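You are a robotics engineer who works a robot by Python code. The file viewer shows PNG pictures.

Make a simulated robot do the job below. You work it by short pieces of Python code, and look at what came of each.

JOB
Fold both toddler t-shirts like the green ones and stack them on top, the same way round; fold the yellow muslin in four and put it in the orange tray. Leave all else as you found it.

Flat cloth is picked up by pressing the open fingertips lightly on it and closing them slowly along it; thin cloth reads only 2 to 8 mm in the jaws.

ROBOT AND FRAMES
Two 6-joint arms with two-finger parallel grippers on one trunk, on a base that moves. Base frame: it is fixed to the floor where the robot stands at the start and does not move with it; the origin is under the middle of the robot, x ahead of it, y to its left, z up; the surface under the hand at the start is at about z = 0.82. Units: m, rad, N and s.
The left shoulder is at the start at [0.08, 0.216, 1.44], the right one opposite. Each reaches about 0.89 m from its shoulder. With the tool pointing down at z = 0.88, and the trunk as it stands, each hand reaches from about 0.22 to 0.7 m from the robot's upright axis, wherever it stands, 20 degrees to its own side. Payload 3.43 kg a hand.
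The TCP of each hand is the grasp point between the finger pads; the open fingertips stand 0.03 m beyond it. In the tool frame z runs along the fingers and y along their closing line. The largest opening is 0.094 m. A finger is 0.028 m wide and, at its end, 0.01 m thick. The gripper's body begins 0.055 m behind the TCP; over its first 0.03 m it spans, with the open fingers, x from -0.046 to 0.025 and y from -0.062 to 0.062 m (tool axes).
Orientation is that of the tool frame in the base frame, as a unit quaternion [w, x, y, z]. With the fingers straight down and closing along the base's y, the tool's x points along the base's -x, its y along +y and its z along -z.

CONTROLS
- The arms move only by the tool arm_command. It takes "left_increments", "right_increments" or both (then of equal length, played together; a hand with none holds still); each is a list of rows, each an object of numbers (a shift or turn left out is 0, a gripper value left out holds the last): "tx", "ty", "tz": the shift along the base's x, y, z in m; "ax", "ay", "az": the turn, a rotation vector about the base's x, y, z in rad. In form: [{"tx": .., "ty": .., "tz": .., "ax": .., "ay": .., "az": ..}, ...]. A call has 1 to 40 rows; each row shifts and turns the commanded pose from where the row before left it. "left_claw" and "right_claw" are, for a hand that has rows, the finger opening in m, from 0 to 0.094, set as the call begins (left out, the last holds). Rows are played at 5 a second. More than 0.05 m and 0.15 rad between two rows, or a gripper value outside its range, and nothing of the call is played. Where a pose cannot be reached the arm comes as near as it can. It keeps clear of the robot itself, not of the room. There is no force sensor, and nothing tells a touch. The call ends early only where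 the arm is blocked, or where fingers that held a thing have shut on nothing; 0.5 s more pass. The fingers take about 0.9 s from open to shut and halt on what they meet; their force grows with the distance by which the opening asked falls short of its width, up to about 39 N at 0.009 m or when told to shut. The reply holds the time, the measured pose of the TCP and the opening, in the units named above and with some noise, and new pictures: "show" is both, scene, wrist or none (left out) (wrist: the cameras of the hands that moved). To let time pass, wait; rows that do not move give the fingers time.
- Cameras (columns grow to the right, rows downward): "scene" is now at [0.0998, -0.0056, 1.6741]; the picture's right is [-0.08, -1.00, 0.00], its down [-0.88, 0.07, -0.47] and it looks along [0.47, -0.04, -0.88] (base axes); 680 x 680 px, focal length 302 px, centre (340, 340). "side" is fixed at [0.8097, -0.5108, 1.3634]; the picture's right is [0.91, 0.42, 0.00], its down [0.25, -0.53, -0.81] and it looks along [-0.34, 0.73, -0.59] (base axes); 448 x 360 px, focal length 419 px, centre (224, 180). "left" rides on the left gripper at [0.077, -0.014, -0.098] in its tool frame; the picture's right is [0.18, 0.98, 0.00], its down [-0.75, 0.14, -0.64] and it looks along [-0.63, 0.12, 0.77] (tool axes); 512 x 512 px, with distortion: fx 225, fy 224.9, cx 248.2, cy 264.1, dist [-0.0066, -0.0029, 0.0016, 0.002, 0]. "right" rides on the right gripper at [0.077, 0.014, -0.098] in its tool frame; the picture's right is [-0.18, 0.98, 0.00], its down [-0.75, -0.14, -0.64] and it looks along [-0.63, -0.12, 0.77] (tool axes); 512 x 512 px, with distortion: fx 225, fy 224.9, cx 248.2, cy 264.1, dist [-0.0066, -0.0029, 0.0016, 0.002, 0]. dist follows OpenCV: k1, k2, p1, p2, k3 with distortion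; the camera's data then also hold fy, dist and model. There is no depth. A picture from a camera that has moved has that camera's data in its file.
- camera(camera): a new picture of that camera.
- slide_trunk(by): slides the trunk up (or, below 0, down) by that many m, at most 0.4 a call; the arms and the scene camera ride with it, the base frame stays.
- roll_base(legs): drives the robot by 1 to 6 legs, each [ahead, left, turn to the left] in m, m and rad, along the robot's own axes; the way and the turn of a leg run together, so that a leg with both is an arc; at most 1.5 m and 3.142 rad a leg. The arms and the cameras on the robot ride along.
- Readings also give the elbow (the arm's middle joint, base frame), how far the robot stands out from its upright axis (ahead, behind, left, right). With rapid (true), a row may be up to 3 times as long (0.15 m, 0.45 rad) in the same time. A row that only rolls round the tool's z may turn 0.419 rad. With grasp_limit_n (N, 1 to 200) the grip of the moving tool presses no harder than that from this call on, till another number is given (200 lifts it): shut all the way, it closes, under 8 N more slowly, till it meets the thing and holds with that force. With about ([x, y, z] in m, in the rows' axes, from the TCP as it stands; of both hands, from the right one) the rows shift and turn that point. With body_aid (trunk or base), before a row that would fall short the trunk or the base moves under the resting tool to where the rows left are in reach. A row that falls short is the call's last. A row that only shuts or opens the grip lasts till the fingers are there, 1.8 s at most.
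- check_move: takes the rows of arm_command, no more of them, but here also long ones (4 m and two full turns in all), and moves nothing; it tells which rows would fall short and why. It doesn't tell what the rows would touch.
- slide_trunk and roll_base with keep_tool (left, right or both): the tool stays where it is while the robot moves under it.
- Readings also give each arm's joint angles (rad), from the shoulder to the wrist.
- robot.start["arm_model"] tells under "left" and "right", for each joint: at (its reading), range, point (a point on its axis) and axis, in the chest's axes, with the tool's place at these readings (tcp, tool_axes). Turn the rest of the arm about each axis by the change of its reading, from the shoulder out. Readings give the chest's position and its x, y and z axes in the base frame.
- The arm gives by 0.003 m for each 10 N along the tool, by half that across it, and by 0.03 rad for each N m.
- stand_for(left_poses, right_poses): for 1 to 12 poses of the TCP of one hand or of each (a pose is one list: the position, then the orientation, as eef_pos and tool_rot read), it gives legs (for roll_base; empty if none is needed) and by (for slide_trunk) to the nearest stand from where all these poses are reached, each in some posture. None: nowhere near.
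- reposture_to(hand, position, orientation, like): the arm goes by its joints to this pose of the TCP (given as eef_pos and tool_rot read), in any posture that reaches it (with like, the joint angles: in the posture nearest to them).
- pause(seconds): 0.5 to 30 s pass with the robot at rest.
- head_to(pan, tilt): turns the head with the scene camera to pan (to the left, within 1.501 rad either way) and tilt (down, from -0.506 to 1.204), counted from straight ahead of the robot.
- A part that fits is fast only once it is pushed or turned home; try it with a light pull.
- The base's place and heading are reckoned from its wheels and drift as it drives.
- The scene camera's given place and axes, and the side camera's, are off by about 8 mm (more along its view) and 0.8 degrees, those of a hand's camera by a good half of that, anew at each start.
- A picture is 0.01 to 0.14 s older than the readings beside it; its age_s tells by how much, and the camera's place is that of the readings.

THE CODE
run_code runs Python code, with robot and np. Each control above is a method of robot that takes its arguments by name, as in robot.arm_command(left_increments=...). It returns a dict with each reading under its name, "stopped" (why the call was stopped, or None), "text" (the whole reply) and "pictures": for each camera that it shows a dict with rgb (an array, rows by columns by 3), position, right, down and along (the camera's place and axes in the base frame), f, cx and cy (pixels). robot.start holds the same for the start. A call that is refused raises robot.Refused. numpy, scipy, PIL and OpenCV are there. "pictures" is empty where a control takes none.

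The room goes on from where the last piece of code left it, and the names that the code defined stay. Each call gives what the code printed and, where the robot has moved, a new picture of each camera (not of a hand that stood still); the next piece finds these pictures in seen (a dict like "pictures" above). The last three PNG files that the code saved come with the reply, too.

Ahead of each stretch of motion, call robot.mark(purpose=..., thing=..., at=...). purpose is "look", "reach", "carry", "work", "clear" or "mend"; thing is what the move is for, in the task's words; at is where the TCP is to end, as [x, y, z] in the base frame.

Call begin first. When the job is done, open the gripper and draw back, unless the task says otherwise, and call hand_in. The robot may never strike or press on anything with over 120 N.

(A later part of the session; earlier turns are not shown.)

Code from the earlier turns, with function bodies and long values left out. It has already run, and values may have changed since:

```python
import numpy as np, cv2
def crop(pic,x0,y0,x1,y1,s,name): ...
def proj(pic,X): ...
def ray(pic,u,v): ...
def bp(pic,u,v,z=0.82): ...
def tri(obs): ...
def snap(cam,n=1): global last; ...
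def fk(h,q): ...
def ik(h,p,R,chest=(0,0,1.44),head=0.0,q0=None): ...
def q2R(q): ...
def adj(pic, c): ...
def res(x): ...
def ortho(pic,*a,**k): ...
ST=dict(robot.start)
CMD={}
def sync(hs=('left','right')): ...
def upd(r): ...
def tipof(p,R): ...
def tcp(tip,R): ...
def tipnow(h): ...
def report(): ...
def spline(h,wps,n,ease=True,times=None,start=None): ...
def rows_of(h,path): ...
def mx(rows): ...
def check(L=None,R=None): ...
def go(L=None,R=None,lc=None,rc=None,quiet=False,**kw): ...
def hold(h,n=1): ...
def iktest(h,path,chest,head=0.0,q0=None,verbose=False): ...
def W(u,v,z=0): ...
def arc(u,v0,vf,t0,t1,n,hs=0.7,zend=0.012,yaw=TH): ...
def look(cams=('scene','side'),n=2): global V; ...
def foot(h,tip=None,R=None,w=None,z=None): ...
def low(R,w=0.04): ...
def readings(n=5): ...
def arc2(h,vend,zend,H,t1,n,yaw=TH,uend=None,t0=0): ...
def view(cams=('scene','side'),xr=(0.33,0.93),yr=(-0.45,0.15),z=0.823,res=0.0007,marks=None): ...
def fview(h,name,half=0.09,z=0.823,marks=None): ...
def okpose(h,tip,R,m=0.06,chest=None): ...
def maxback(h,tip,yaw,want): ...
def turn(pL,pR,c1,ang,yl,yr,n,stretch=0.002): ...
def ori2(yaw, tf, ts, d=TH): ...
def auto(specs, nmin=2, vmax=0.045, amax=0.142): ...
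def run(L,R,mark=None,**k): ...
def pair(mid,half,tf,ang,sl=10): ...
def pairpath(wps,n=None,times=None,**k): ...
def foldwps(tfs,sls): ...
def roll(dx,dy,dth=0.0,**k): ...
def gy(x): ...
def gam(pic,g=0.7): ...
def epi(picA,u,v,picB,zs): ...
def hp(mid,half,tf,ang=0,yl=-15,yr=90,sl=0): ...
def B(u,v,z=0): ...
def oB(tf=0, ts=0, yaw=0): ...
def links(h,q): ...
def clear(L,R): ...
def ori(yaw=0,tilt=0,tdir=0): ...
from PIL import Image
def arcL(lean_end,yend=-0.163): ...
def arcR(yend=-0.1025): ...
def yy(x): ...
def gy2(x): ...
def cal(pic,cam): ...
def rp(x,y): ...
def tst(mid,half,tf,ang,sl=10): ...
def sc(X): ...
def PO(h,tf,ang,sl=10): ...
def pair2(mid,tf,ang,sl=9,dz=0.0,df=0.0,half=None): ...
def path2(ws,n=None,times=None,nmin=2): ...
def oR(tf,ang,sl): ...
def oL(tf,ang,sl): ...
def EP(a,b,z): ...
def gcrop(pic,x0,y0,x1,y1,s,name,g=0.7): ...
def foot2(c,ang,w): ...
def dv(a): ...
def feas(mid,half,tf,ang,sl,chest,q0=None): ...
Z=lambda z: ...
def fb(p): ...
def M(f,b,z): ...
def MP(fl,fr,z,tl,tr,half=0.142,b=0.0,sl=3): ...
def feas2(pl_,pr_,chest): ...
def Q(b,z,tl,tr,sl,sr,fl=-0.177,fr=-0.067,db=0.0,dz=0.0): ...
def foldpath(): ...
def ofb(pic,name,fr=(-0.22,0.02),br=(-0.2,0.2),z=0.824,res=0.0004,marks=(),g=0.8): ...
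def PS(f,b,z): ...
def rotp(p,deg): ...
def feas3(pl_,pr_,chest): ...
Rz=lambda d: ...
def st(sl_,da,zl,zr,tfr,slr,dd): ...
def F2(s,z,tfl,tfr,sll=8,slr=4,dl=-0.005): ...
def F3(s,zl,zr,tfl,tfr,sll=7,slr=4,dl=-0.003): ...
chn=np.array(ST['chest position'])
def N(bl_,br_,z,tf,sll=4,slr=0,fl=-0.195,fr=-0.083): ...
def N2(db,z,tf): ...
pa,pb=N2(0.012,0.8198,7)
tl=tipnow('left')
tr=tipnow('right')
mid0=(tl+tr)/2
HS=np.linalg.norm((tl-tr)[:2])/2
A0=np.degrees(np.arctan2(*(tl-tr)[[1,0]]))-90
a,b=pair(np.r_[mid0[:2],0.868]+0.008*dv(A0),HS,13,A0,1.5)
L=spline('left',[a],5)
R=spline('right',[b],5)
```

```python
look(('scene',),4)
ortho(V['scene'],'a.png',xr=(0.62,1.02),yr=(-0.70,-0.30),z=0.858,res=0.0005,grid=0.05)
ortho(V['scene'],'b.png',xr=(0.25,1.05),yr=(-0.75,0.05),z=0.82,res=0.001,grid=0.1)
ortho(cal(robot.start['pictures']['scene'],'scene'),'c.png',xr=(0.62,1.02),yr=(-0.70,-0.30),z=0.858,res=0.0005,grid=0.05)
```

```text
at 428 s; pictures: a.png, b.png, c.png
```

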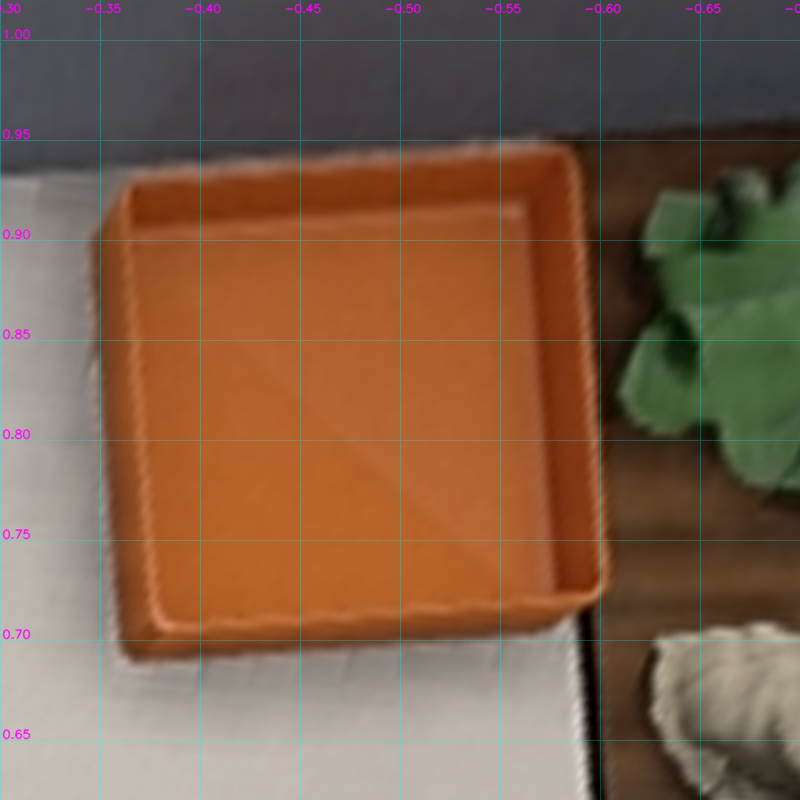

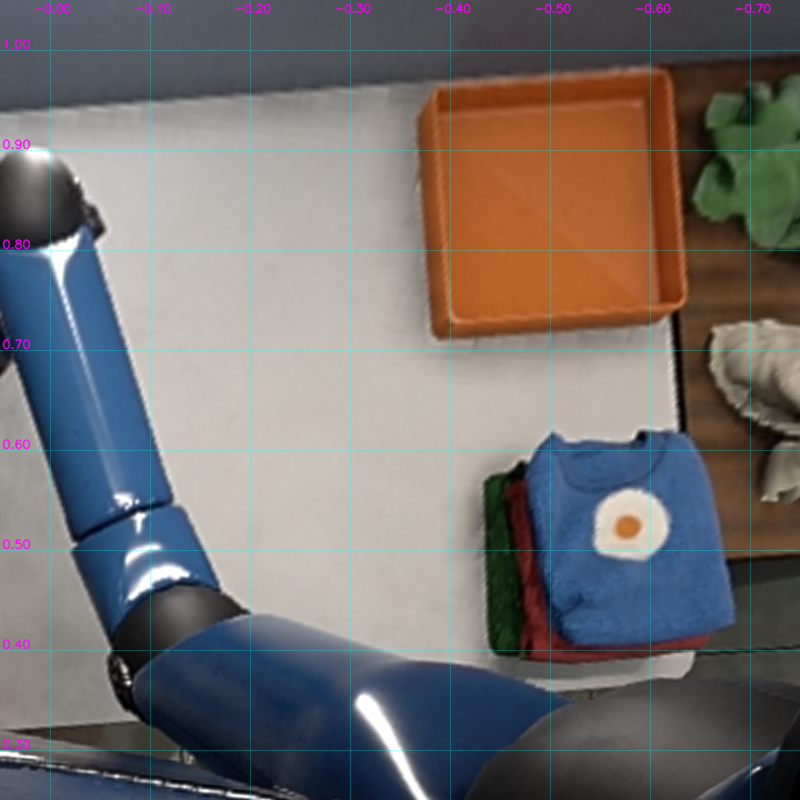

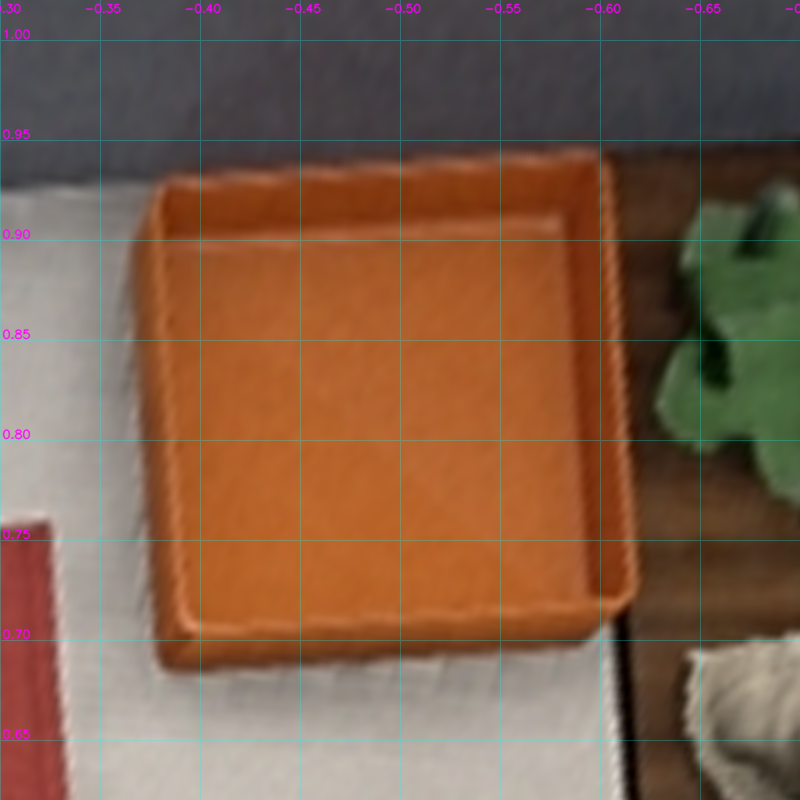

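```python
ws=[(np.r_[mid0[:2],0.93]+0.035*dv(A0),HS,20,A0-3,2.5),(np.array([0.695,0.15,1.0]),HS,27,30,3.5),(np.array([0.765,0.128,1.045]),HS,32,4,3.5)]
L,R=pairpath(ws,13)
print(clear(L,R))
run(L,R,('carry','yellow muslin'))
look(('right','left','side'),3)
Image.fromarray(np.hstack([V['left']['rgb'][60:330,100:460],V['right']['rgb'][60:330,50:410]])).resize((1728,648),Image.BICUBIC).save('a.png')
gcrop(V['side'],230,20,448,260,4,'b.png',0.8)
```

```text
[0.027 0.03  0.034 0.037 0.04  0.043 0.046 0.046 0.046 0.045 0.046 0.046
 0.047]
{'left_increments': (np.float64(0.027), np.float64(0.096)), 'right_increments': (np.float64(0.024), np.float64(0.096))}
every row is in reach
left tip [0.7612 0.1877 1.0451] err mm [ 0.3 -1.1  0. ] rot err 0.005 w 0.0027 q [-0.318, 0.361, 0.0, 1.744, -0.138, -1.553, -1.246]
right tip [0.7689 0.0671 1.0453] err mm [-0.4  0.   0.3] rot err 0.002 w 0.008 q [-0.305, 0.384, 0.0, 1.714, -0.068, -1.539, -1.361]
t 431.7 stopped None chest [0.1237, 0.116, 1.4395] base [0.1272, 0.1198, 0.009]
at 432 s; pictures: scene, right, left, side, a.png, b.png
```

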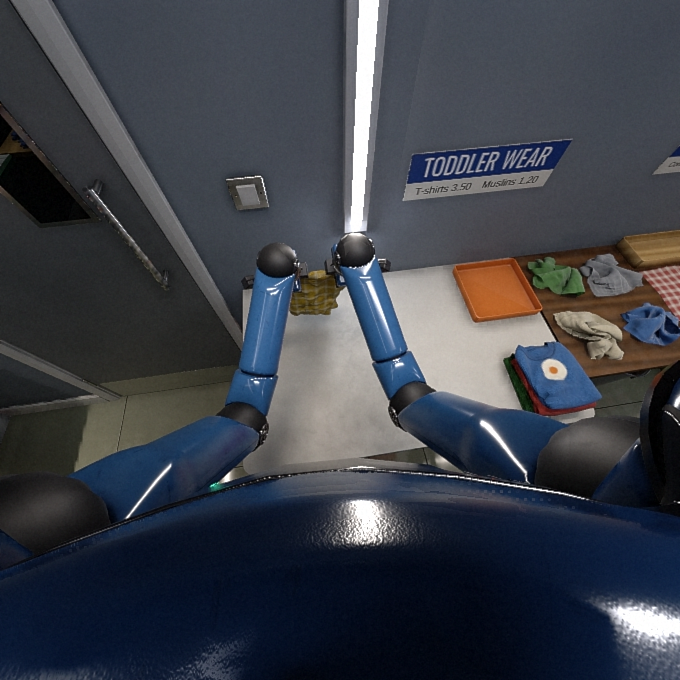

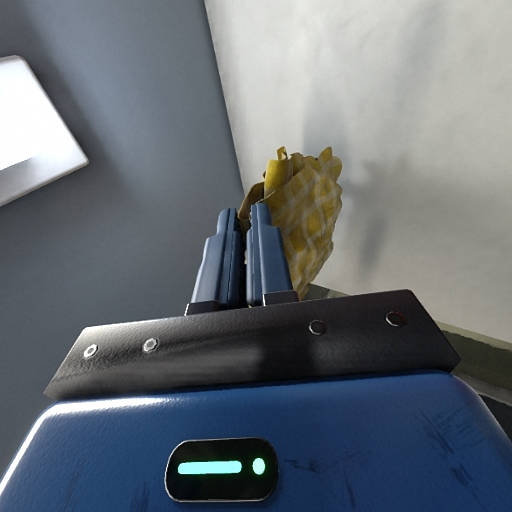

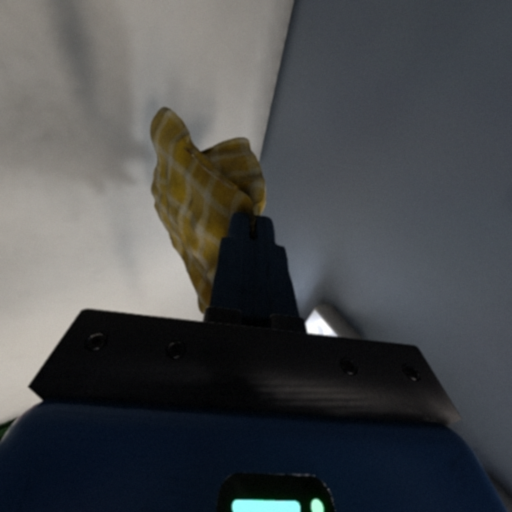

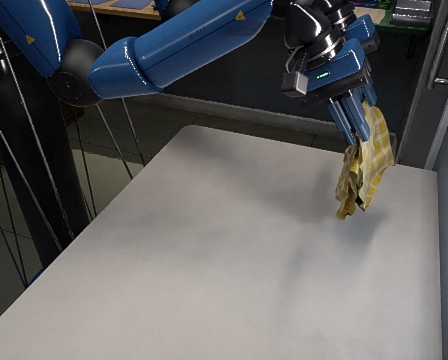

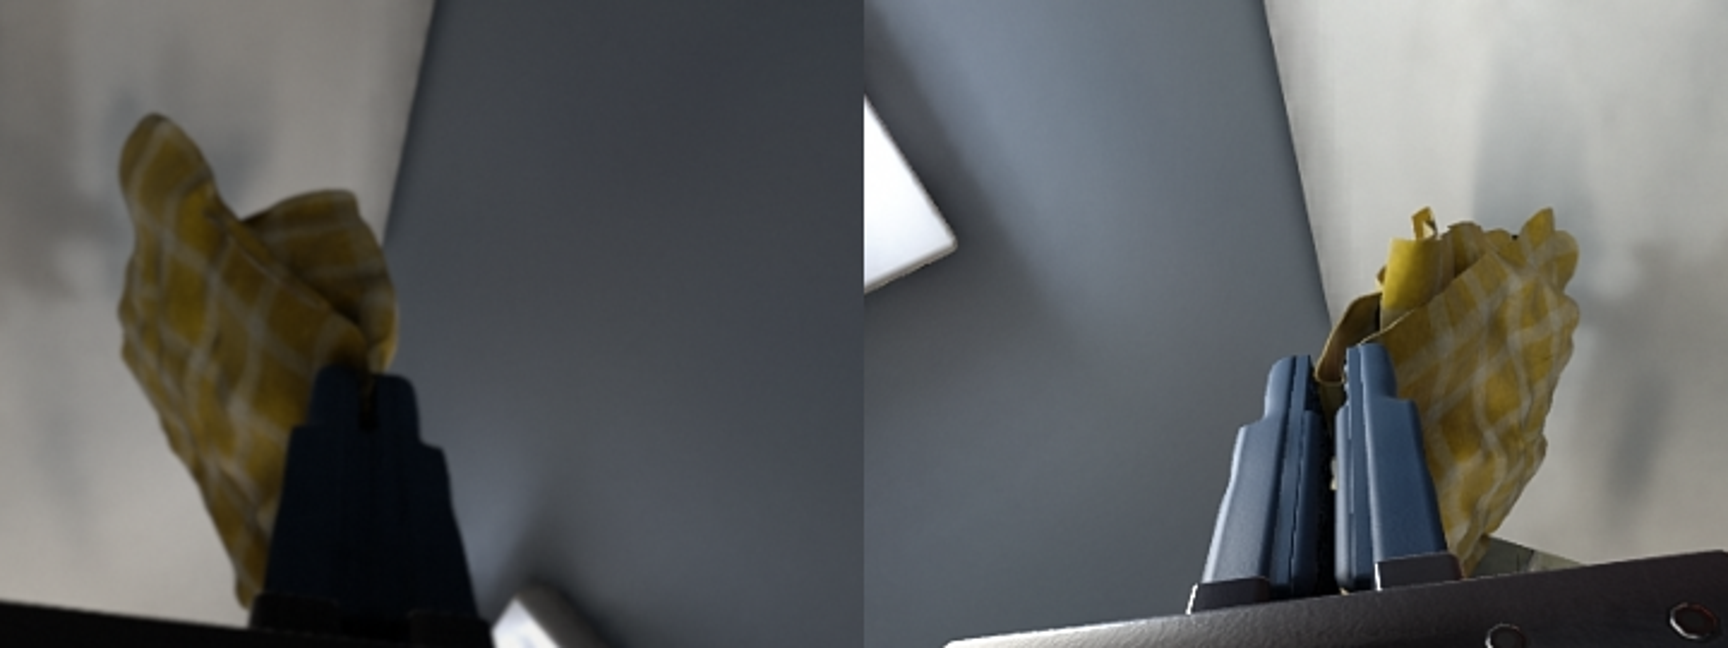

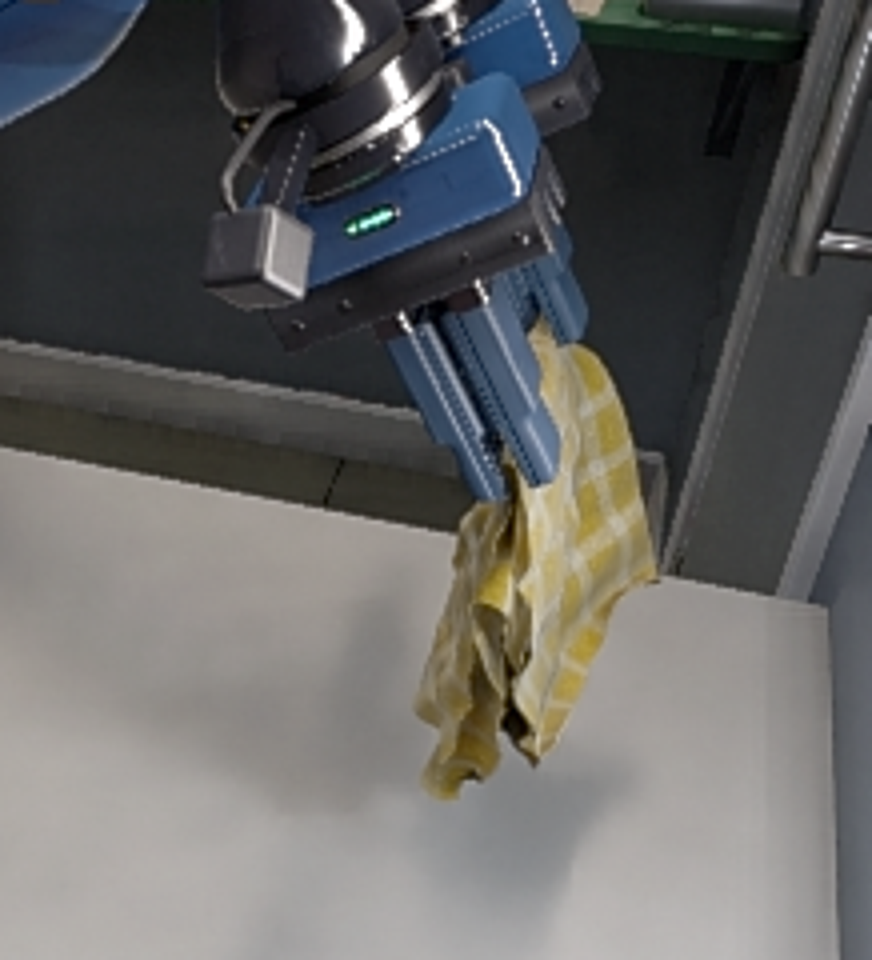

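```python
look(('right','left','side','scene'),6)
gcrop(V['side'],320,95,405,235,7,'b.png',0.8); gcrop(V['right'],225,130,355,260,7.5,'a.png',0.65); gcrop(V['scene'],275,250,355,330,11,'c.png',0.7)
for nm,a,b in [('inner nose corner',(50+(1395-864)/2.4,60+240/2.4),(230+478/4,20+602/4))]:
    print(nm,tri([(V['right'],*a),(V['side'],*b)]))
print(tipnow('right'),tipnow('left'))
```

```text
inner nose corner (array([0.76937928, 0.04072263, 1.00516024]), [0.0026135486509854962, 0.0026135486509854867])
[0.76925872 0.06709751 1.045     ] [0.76074128 0.18890249 1.045     ]
at 433 s; pictures: b.png, a.png, c.png
```

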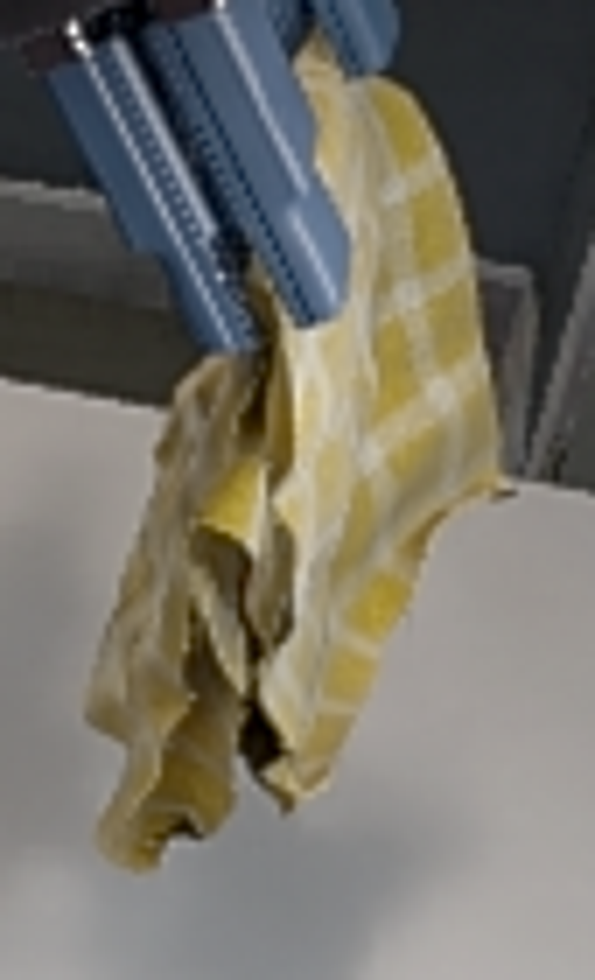

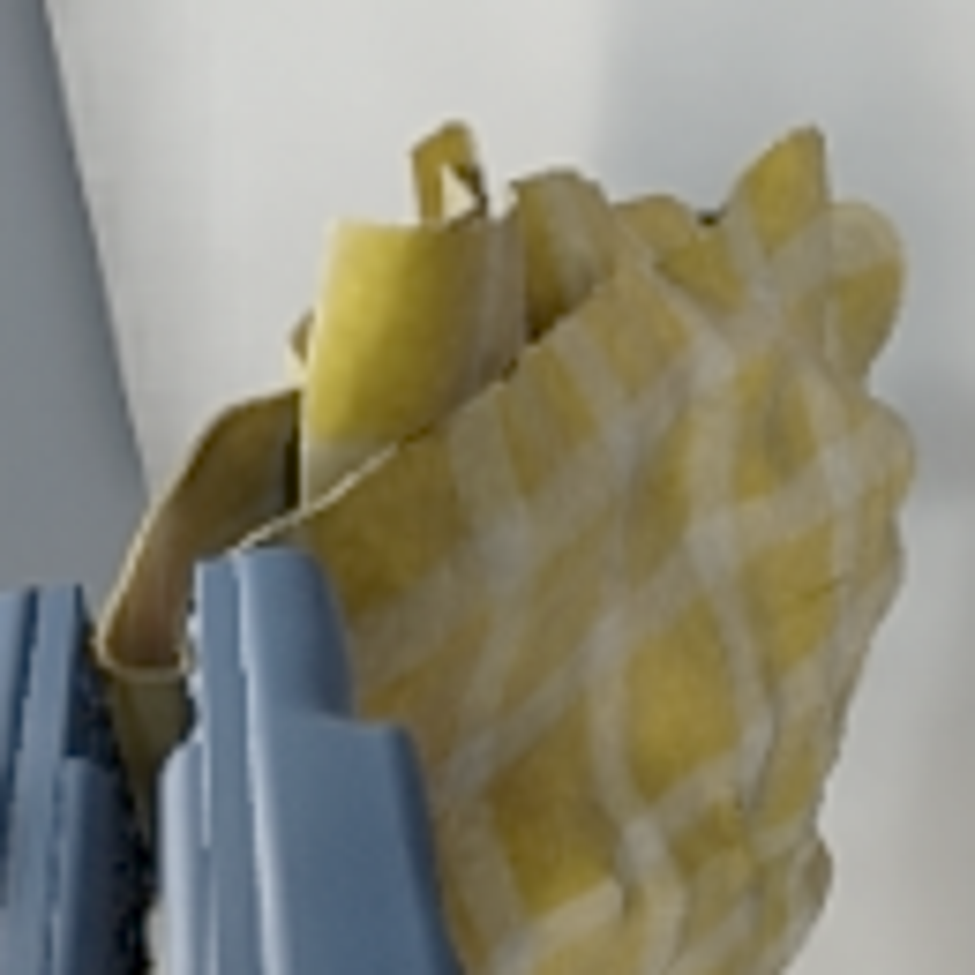

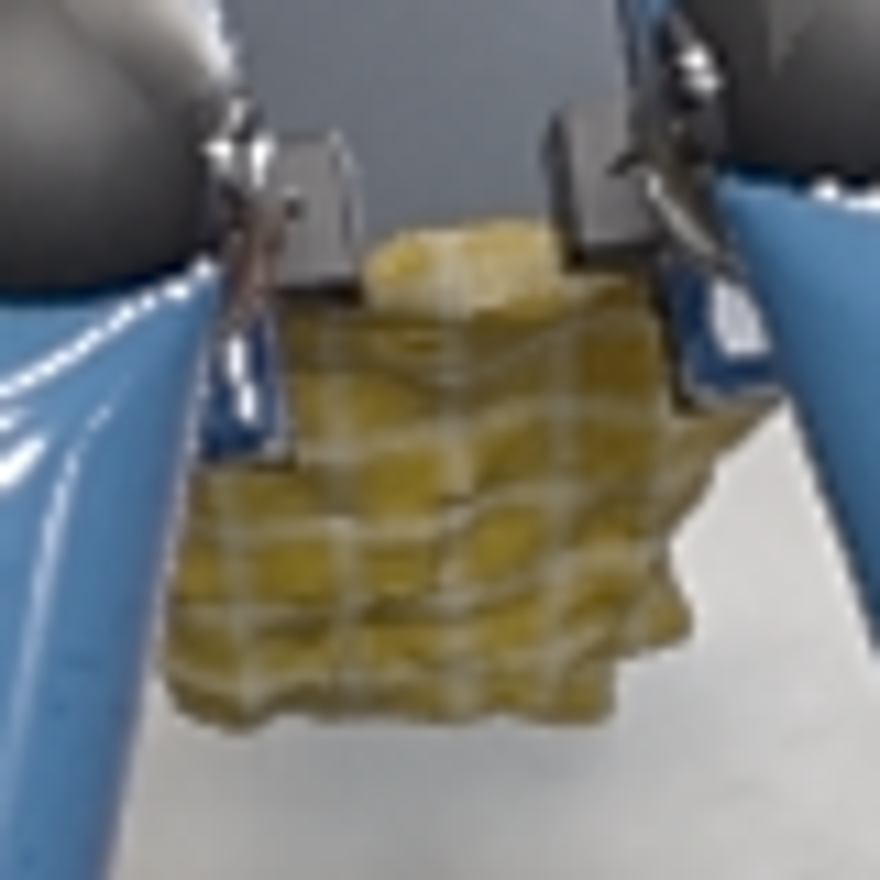

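```python
ws=[(np.array([0.757,0.128,0.99]),HS,29,4,3.5),(np.array([0.722,0.127,0.957]),HS,26,4,3.5),(np.array([0.668,0.125,0.92]),HS,22,4,3.5),(np.array([0.612,0.122,0.875]),HS,18,4,3.5),(np.array([0.565,0.12,0.835]),HS,15,4,3.5)]
L,R=pairpath(ws,16)
print(clear(L,R).min())
run(L,R,('mend','yellow muslin'))
look(('right','left','side','scene'),4)
Image.fromarray(np.hstack([V['left']['rgb'][90:330,180:500],V['right']['rgb'][90:330,10:330]])).resize((1728,648),Image.BICUBIC).save('a.png')
gcrop(V['side'],190,150,370,280,5.4,'b.png',0.8)
ortho(V['side'],'c.png',xr=(0.50,0.78),yr=(-0.02,0.26),z=0.825,res=0.00035,grid=0.02,marks=foot('right')+foot('left'))
```

```text
0.047
{'left_increments': (np.float64(0.023), np.float64(0.025)), 'right_increments': (np.float64(0.023), np.float64(0.025))}
every row is in reach
left tip [0.5607 0.1797 0.8344] err mm [-0.1 -1.1 -0.6] rot err 0.004 w 0.0027 q [-0.454, -0.075, 0.0, 1.717, -0.073, -1.382, -1.063]
right tip [0.5692 0.0591 0.8345] err mm [ 0.  -0.1 -0.5] rot err 0.006 w 0.0023 q [-0.417, -0.059, 0.0, 1.702, -0.03, -1.377, -1.216]
t 436.9 stopped None chest [0.1238, 0.116, 1.4395] base [0.1272, 0.1198, 0.009]
at 437 s; pictures: scene, right, left, side, a.png, b.png, c.png
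```

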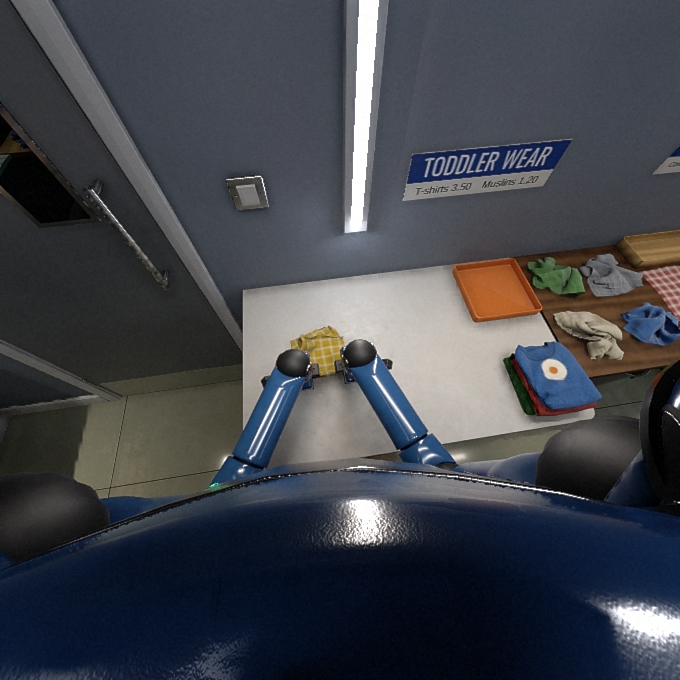

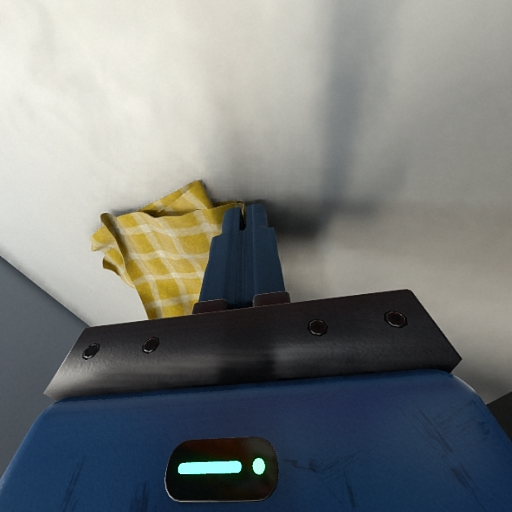

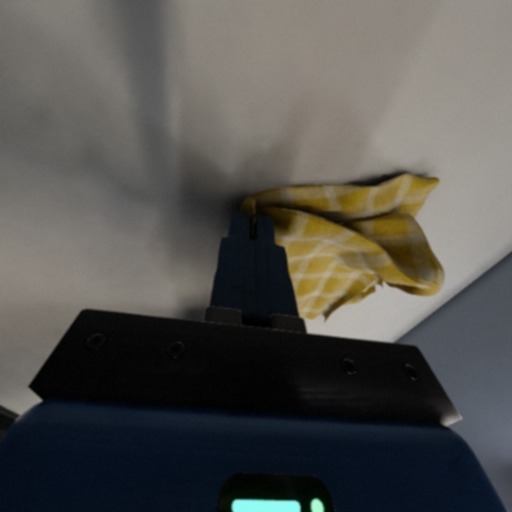

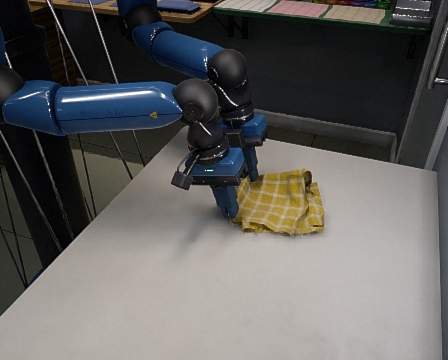

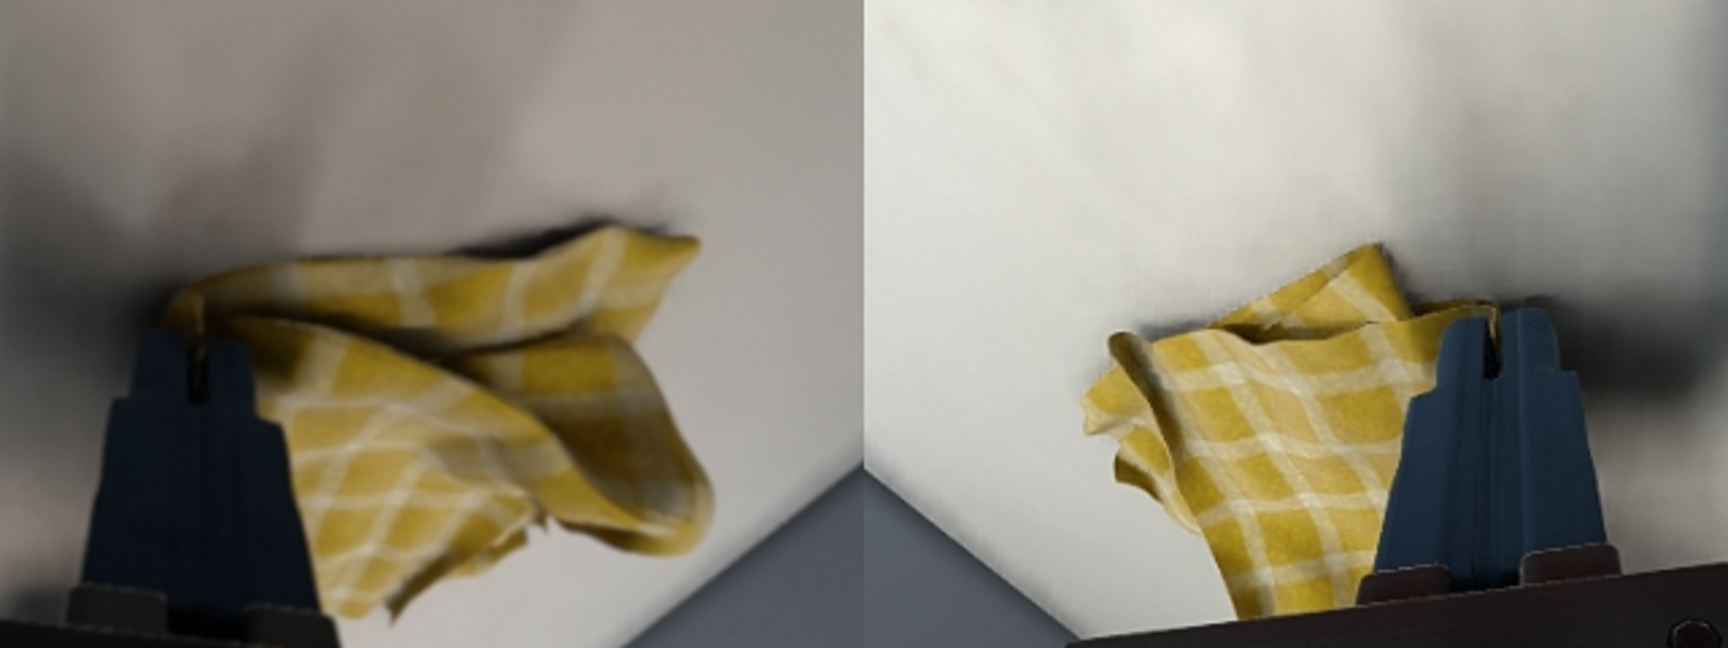

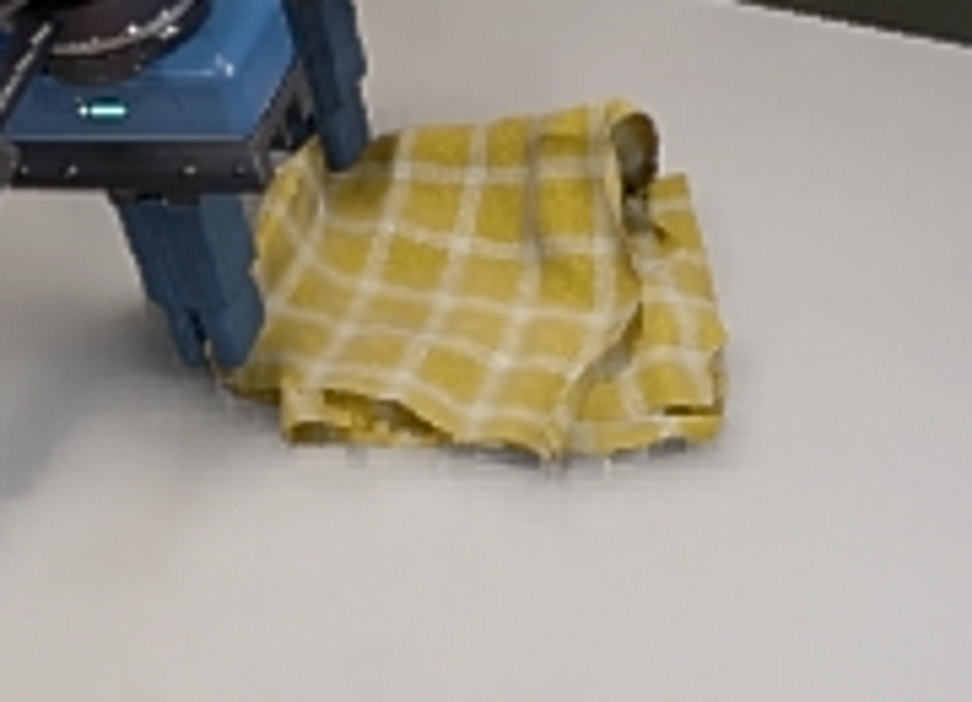

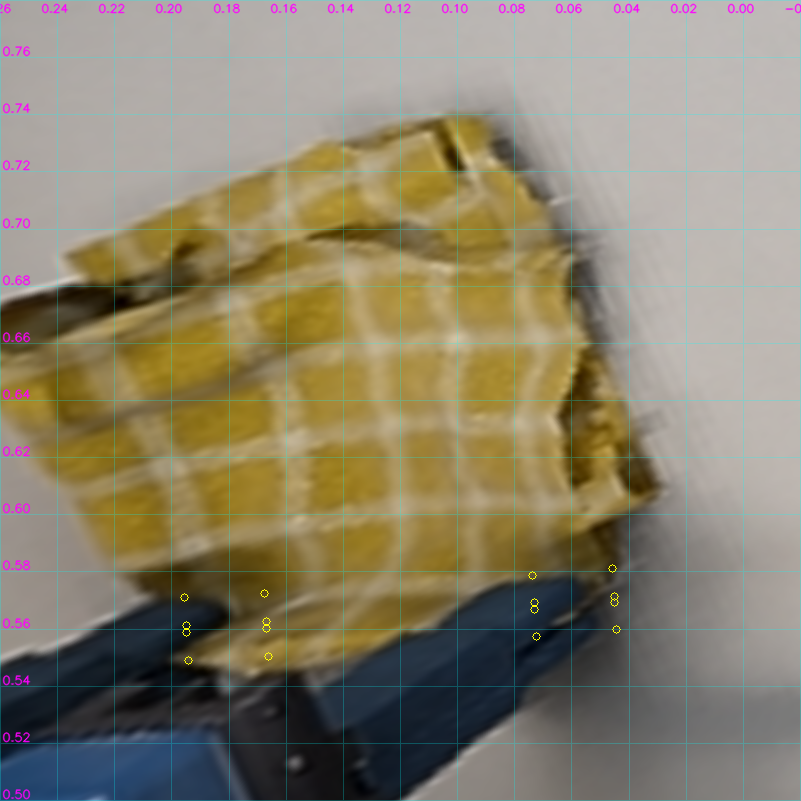

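```python
t0=tipnow('right'); R0=CMD['right'][1]
pre=(np.array([0.613,0.031,0.86]),oR(3,18,0))
Rr=[(t0,R0)]*2+spline('right',[(t0+np.array([-0.004,-0.006,0.018]),R0),(np.array([0.585,0.04,0.868]),oR(8,10,2)),pre],7)
print(clear(None,Rr).min())
run(None,Rr,('mend','yellow muslin','right'),rc=0.036)
look(('right','side','scene'),4)
ortho(V['right'],'a.png',xr=(0.54,0.70),yr=(-0.02,0.14),z=0.824,res=0.0002,grid=0.02,marks=foot('right'))
gcrop(V['side'],190,150,370,280,5.4,'b.png',0.8); gcrop(V['right'],90,110,340,310,3.8,'c.png',0.8)
```

```text
0.047
{'right_increments': (np.float64(0.014), np.float64(0.069))}
every row is in reach
left tip [0.5608 0.1799 0.8346] err mm [ 0.  -0.9 -0.4] rot err 0.004 w 0.0027 q [-0.454, -0.073, 0.0, 1.717, -0.073, -1.382, -1.063]
right tip [0.6131 0.0301 0.8596] err mm [-0.  -1.  -0.4] rot err 0.006 w 0.0361 q [-0.295, 0.161, 0.0, 1.546, 0.005, -1.653, -1.58]
t 439.6 stopped None chest [0.1236, 0.1162, 1.4395] base [0.1272, 0.1198, 0.009]
at 440 s; pictures: scene, right, side, a.png, b.png, c.png
```

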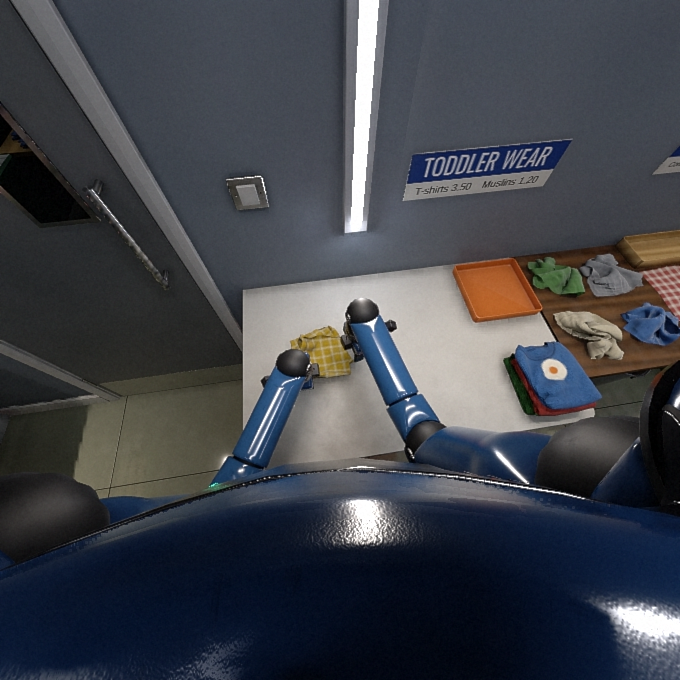

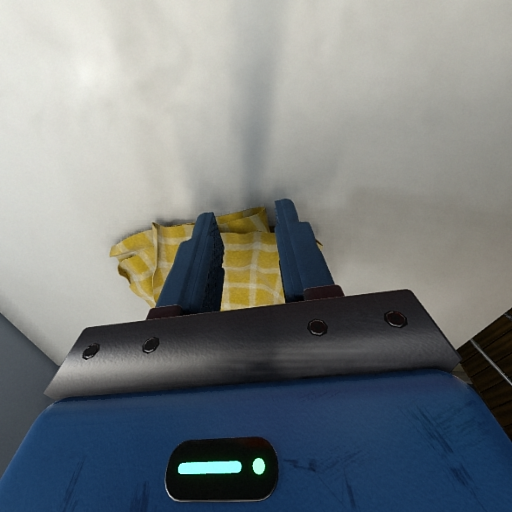

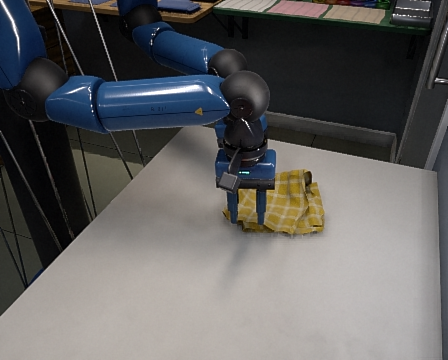

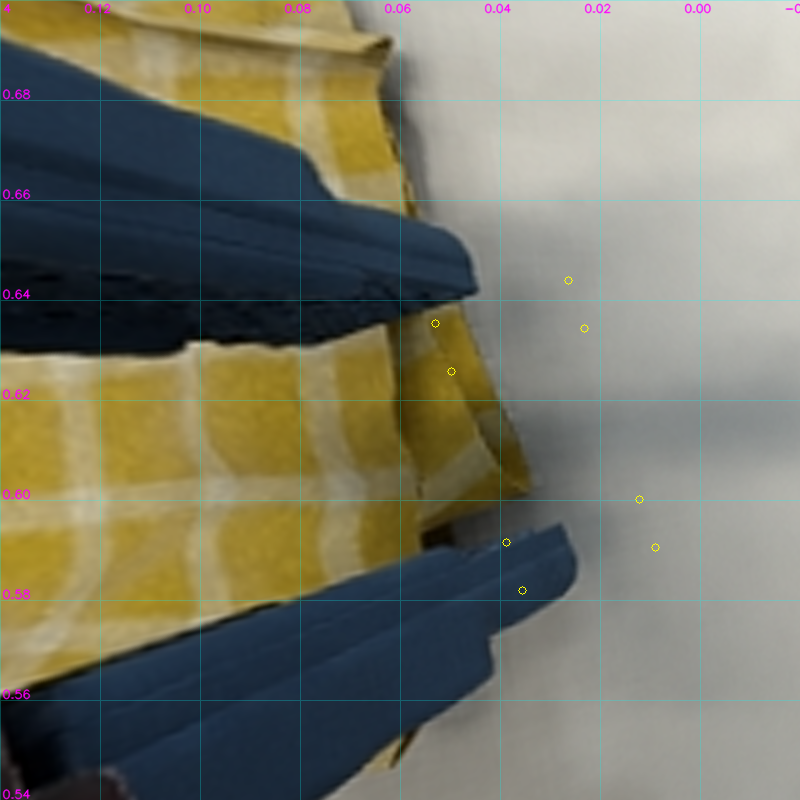

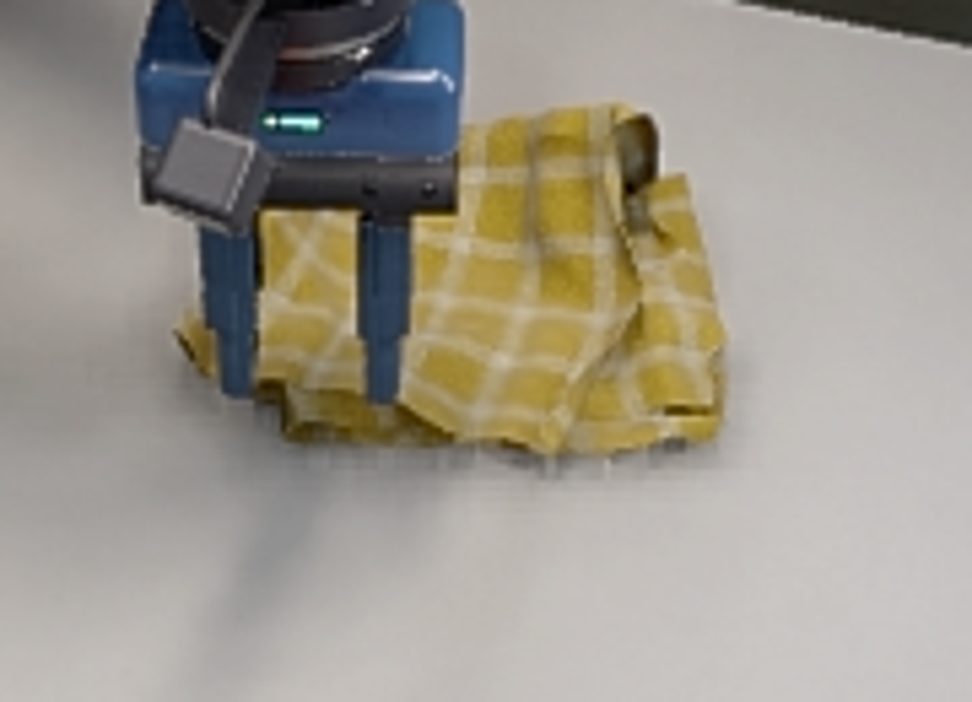

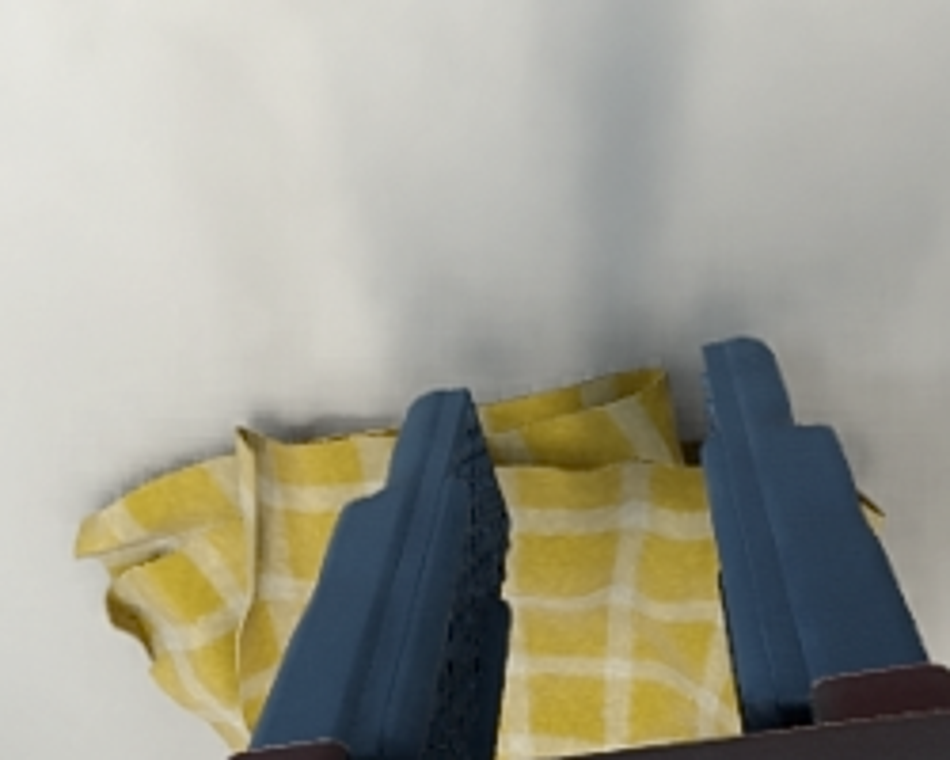

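```python
ang=14; RS=oR(-2,ang,-1.5); w=0.0361
def ff(xy,z,a=ang):  # place the middle of the front fingertip's inner side at xy
    d=dv(a); n=dv(a+90)
    return (np.array([xy[0],xy[1],z])-(w/2+0.005)*d-0.014*n,oR(-2,a,-1.5))
c0=np.array([0.6075,0.0465])
R1=spline('right',[ff(c0+[0,-0.002],0.838),ff(c0,0.8212)],4)
R2_=spline('right',[ff(c0+[-0.02,-0.006],0.8212,9),ff(c0+[-0.04,-0.009],0.8212,4)],6,start=R1[-1])
print(clear(None,R1+R2_).min())
run(None,R1+R2_,('mend','yellow muslin','right'))
look(('right','side','scene','left'),4)
ortho(V['right'],'a.png',xr=(0.52,0.72),yr=(-0.02,0.18),z=0.824,res=0.00025,grid=0.02,marks=foot('right'))
gcrop(V['side'],190,150,370,280,5.4,'b.png',0.8)
ortho(V['side'],'c.png',xr=(0.50,0.78),yr=(-0.02,0.26),z=0.825,res=0.00035,grid=0.02,marks=foot('right')+foot('left'))
```

```text
0.067
{'right_increments': (np.float64(0.014), np.float64(0.047))}
every row is in reach
left tip [0.5605 0.1798 0.8348] err mm [-0.3 -1.  -0.2] rot err 0.004 w 0.0027 q [-0.454, -0.073, 0.0, 1.716, -0.073, -1.382, -1.063]
right tip [0.5463 0.0216 0.8223] err mm [ 0.6 -0.6  1.1] rot err 0.01 w 0.0361 q [-0.337, 0.038, 0.0, 1.581, -0.01, -1.653, -1.295]
t 442.1 stopped None chest [0.1231, 0.1162, 1.4395] base [0.1272, 0.1198, 0.009]
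at 442 s; pictures: scene, right, side, a.png, b.png, c.png
```

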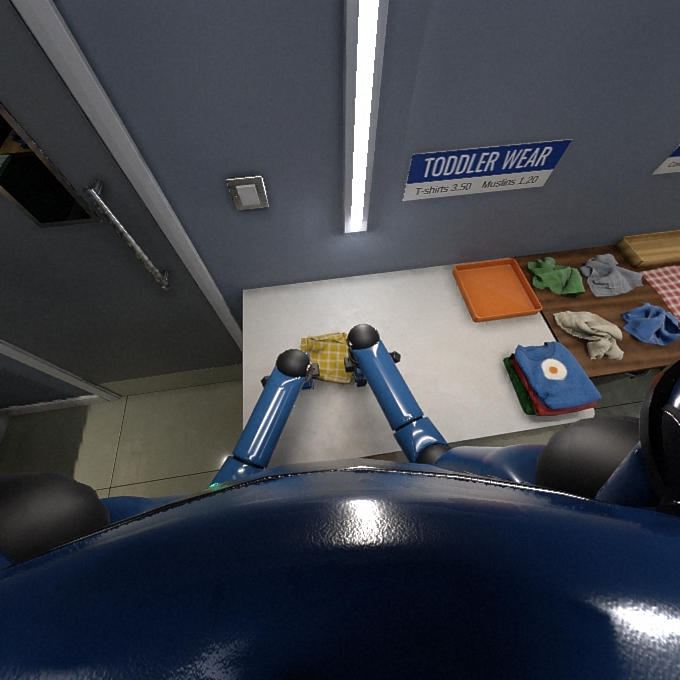

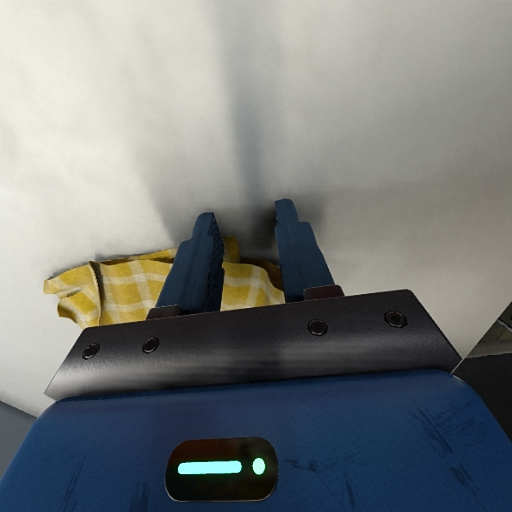

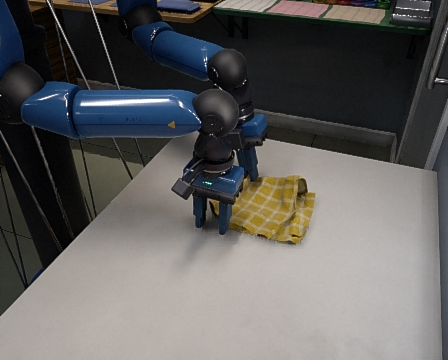

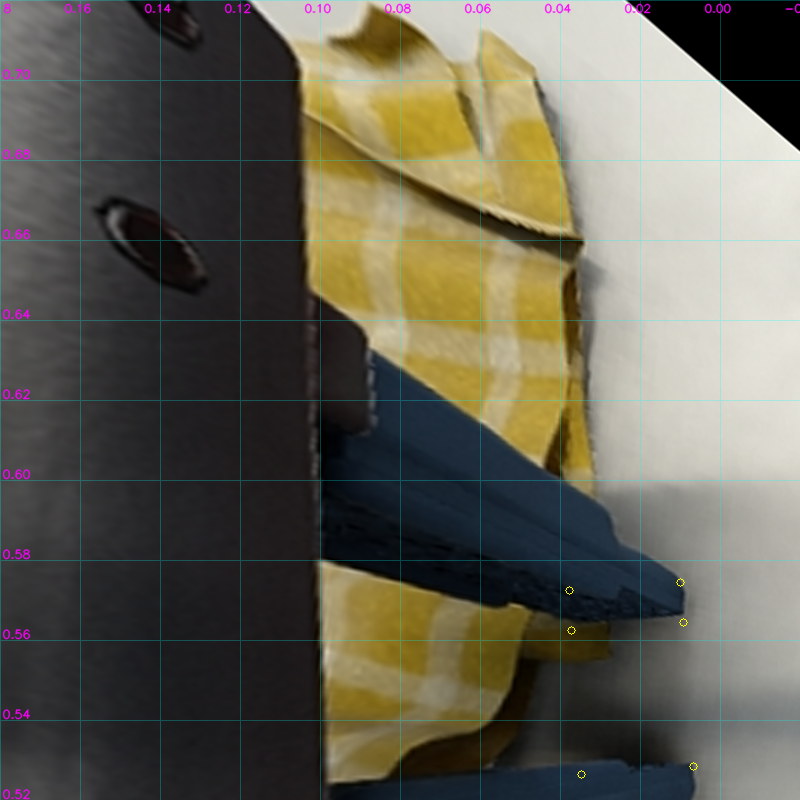

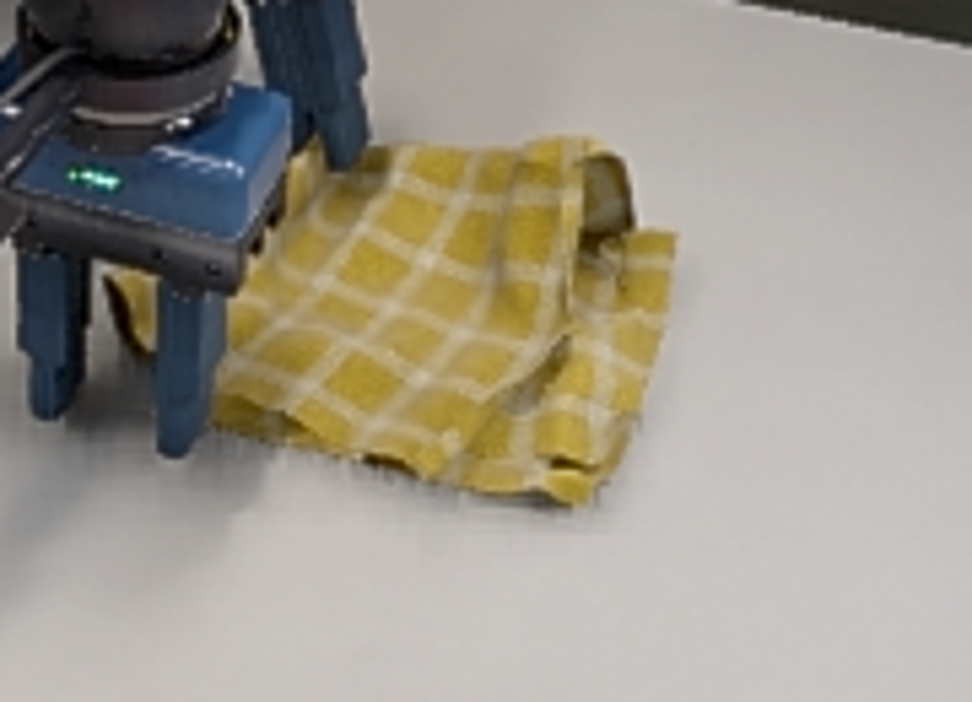

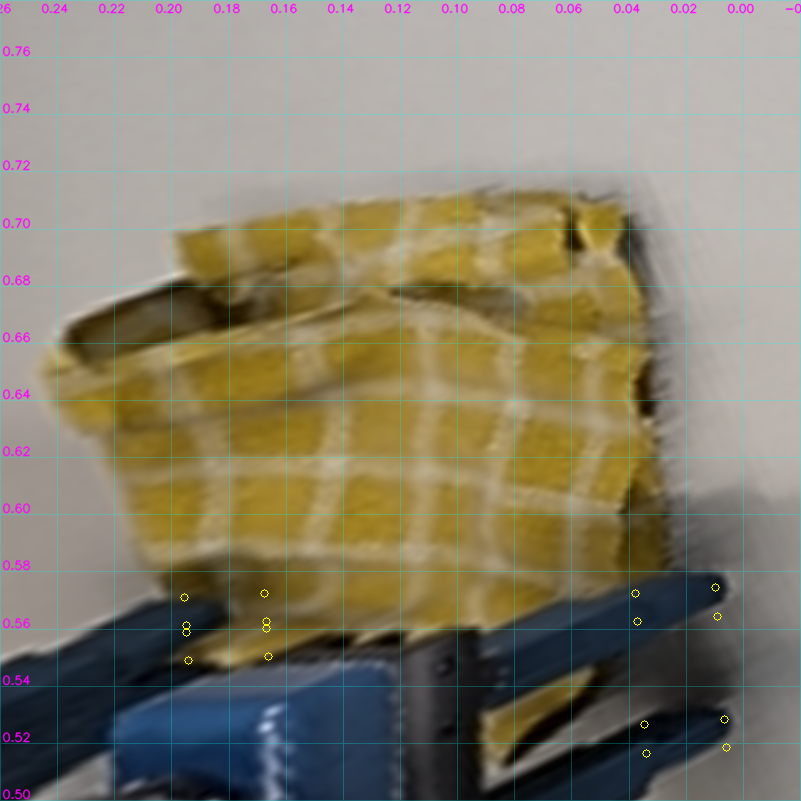

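```python
t0=tipnow('right'); R0=CMD['right'][1]
pre=(np.array([0.563,0.024,0.84]),oR(2.5,0,-1))
Rr=spline('right',[(t0+Z(0.013),R0),pre],4)
run(None,Rr,('mend','yellow muslin','right'),rc=0.032)
look(('right','side'),5)
ortho(V['right'],'a.png',xr=(0.50,0.64),yr=(-0.02,0.12),z=0.823,res=0.00018,grid=0.02,marks=foot('right'))
gcrop(V['side'],195,190,275,250,12,'b.png',0.8); gcrop(V['right'],170,180,310,310,6.5,'c.png',0.7)
```

```text
{'right_increments': (np.float64(0.011), np.float64(0.044))}
every row is in reach
left tip [0.5609 0.1799 0.8346] err mm [ 0.1 -0.9 -0.4] rot err 0.004 w 0.0027 q [-0.454, -0.073, 0.0, 1.717, -0.073, -1.382, -1.063]
right tip [0.5631 0.0234 0.84  ] err mm [ 0.1 -0.5  0. ] rot err 0.006 w 0.0319 q [-0.34, 0.037, 0.0, 1.637, -0.033, -1.642, -1.22]
t 443.3 stopped None chest [0.1237, 0.1162, 1.4395] base [0.1272, 0.1198, 0.009]
at 443 s; pictures: scene, right, side, a.png, b.png, c.png
```

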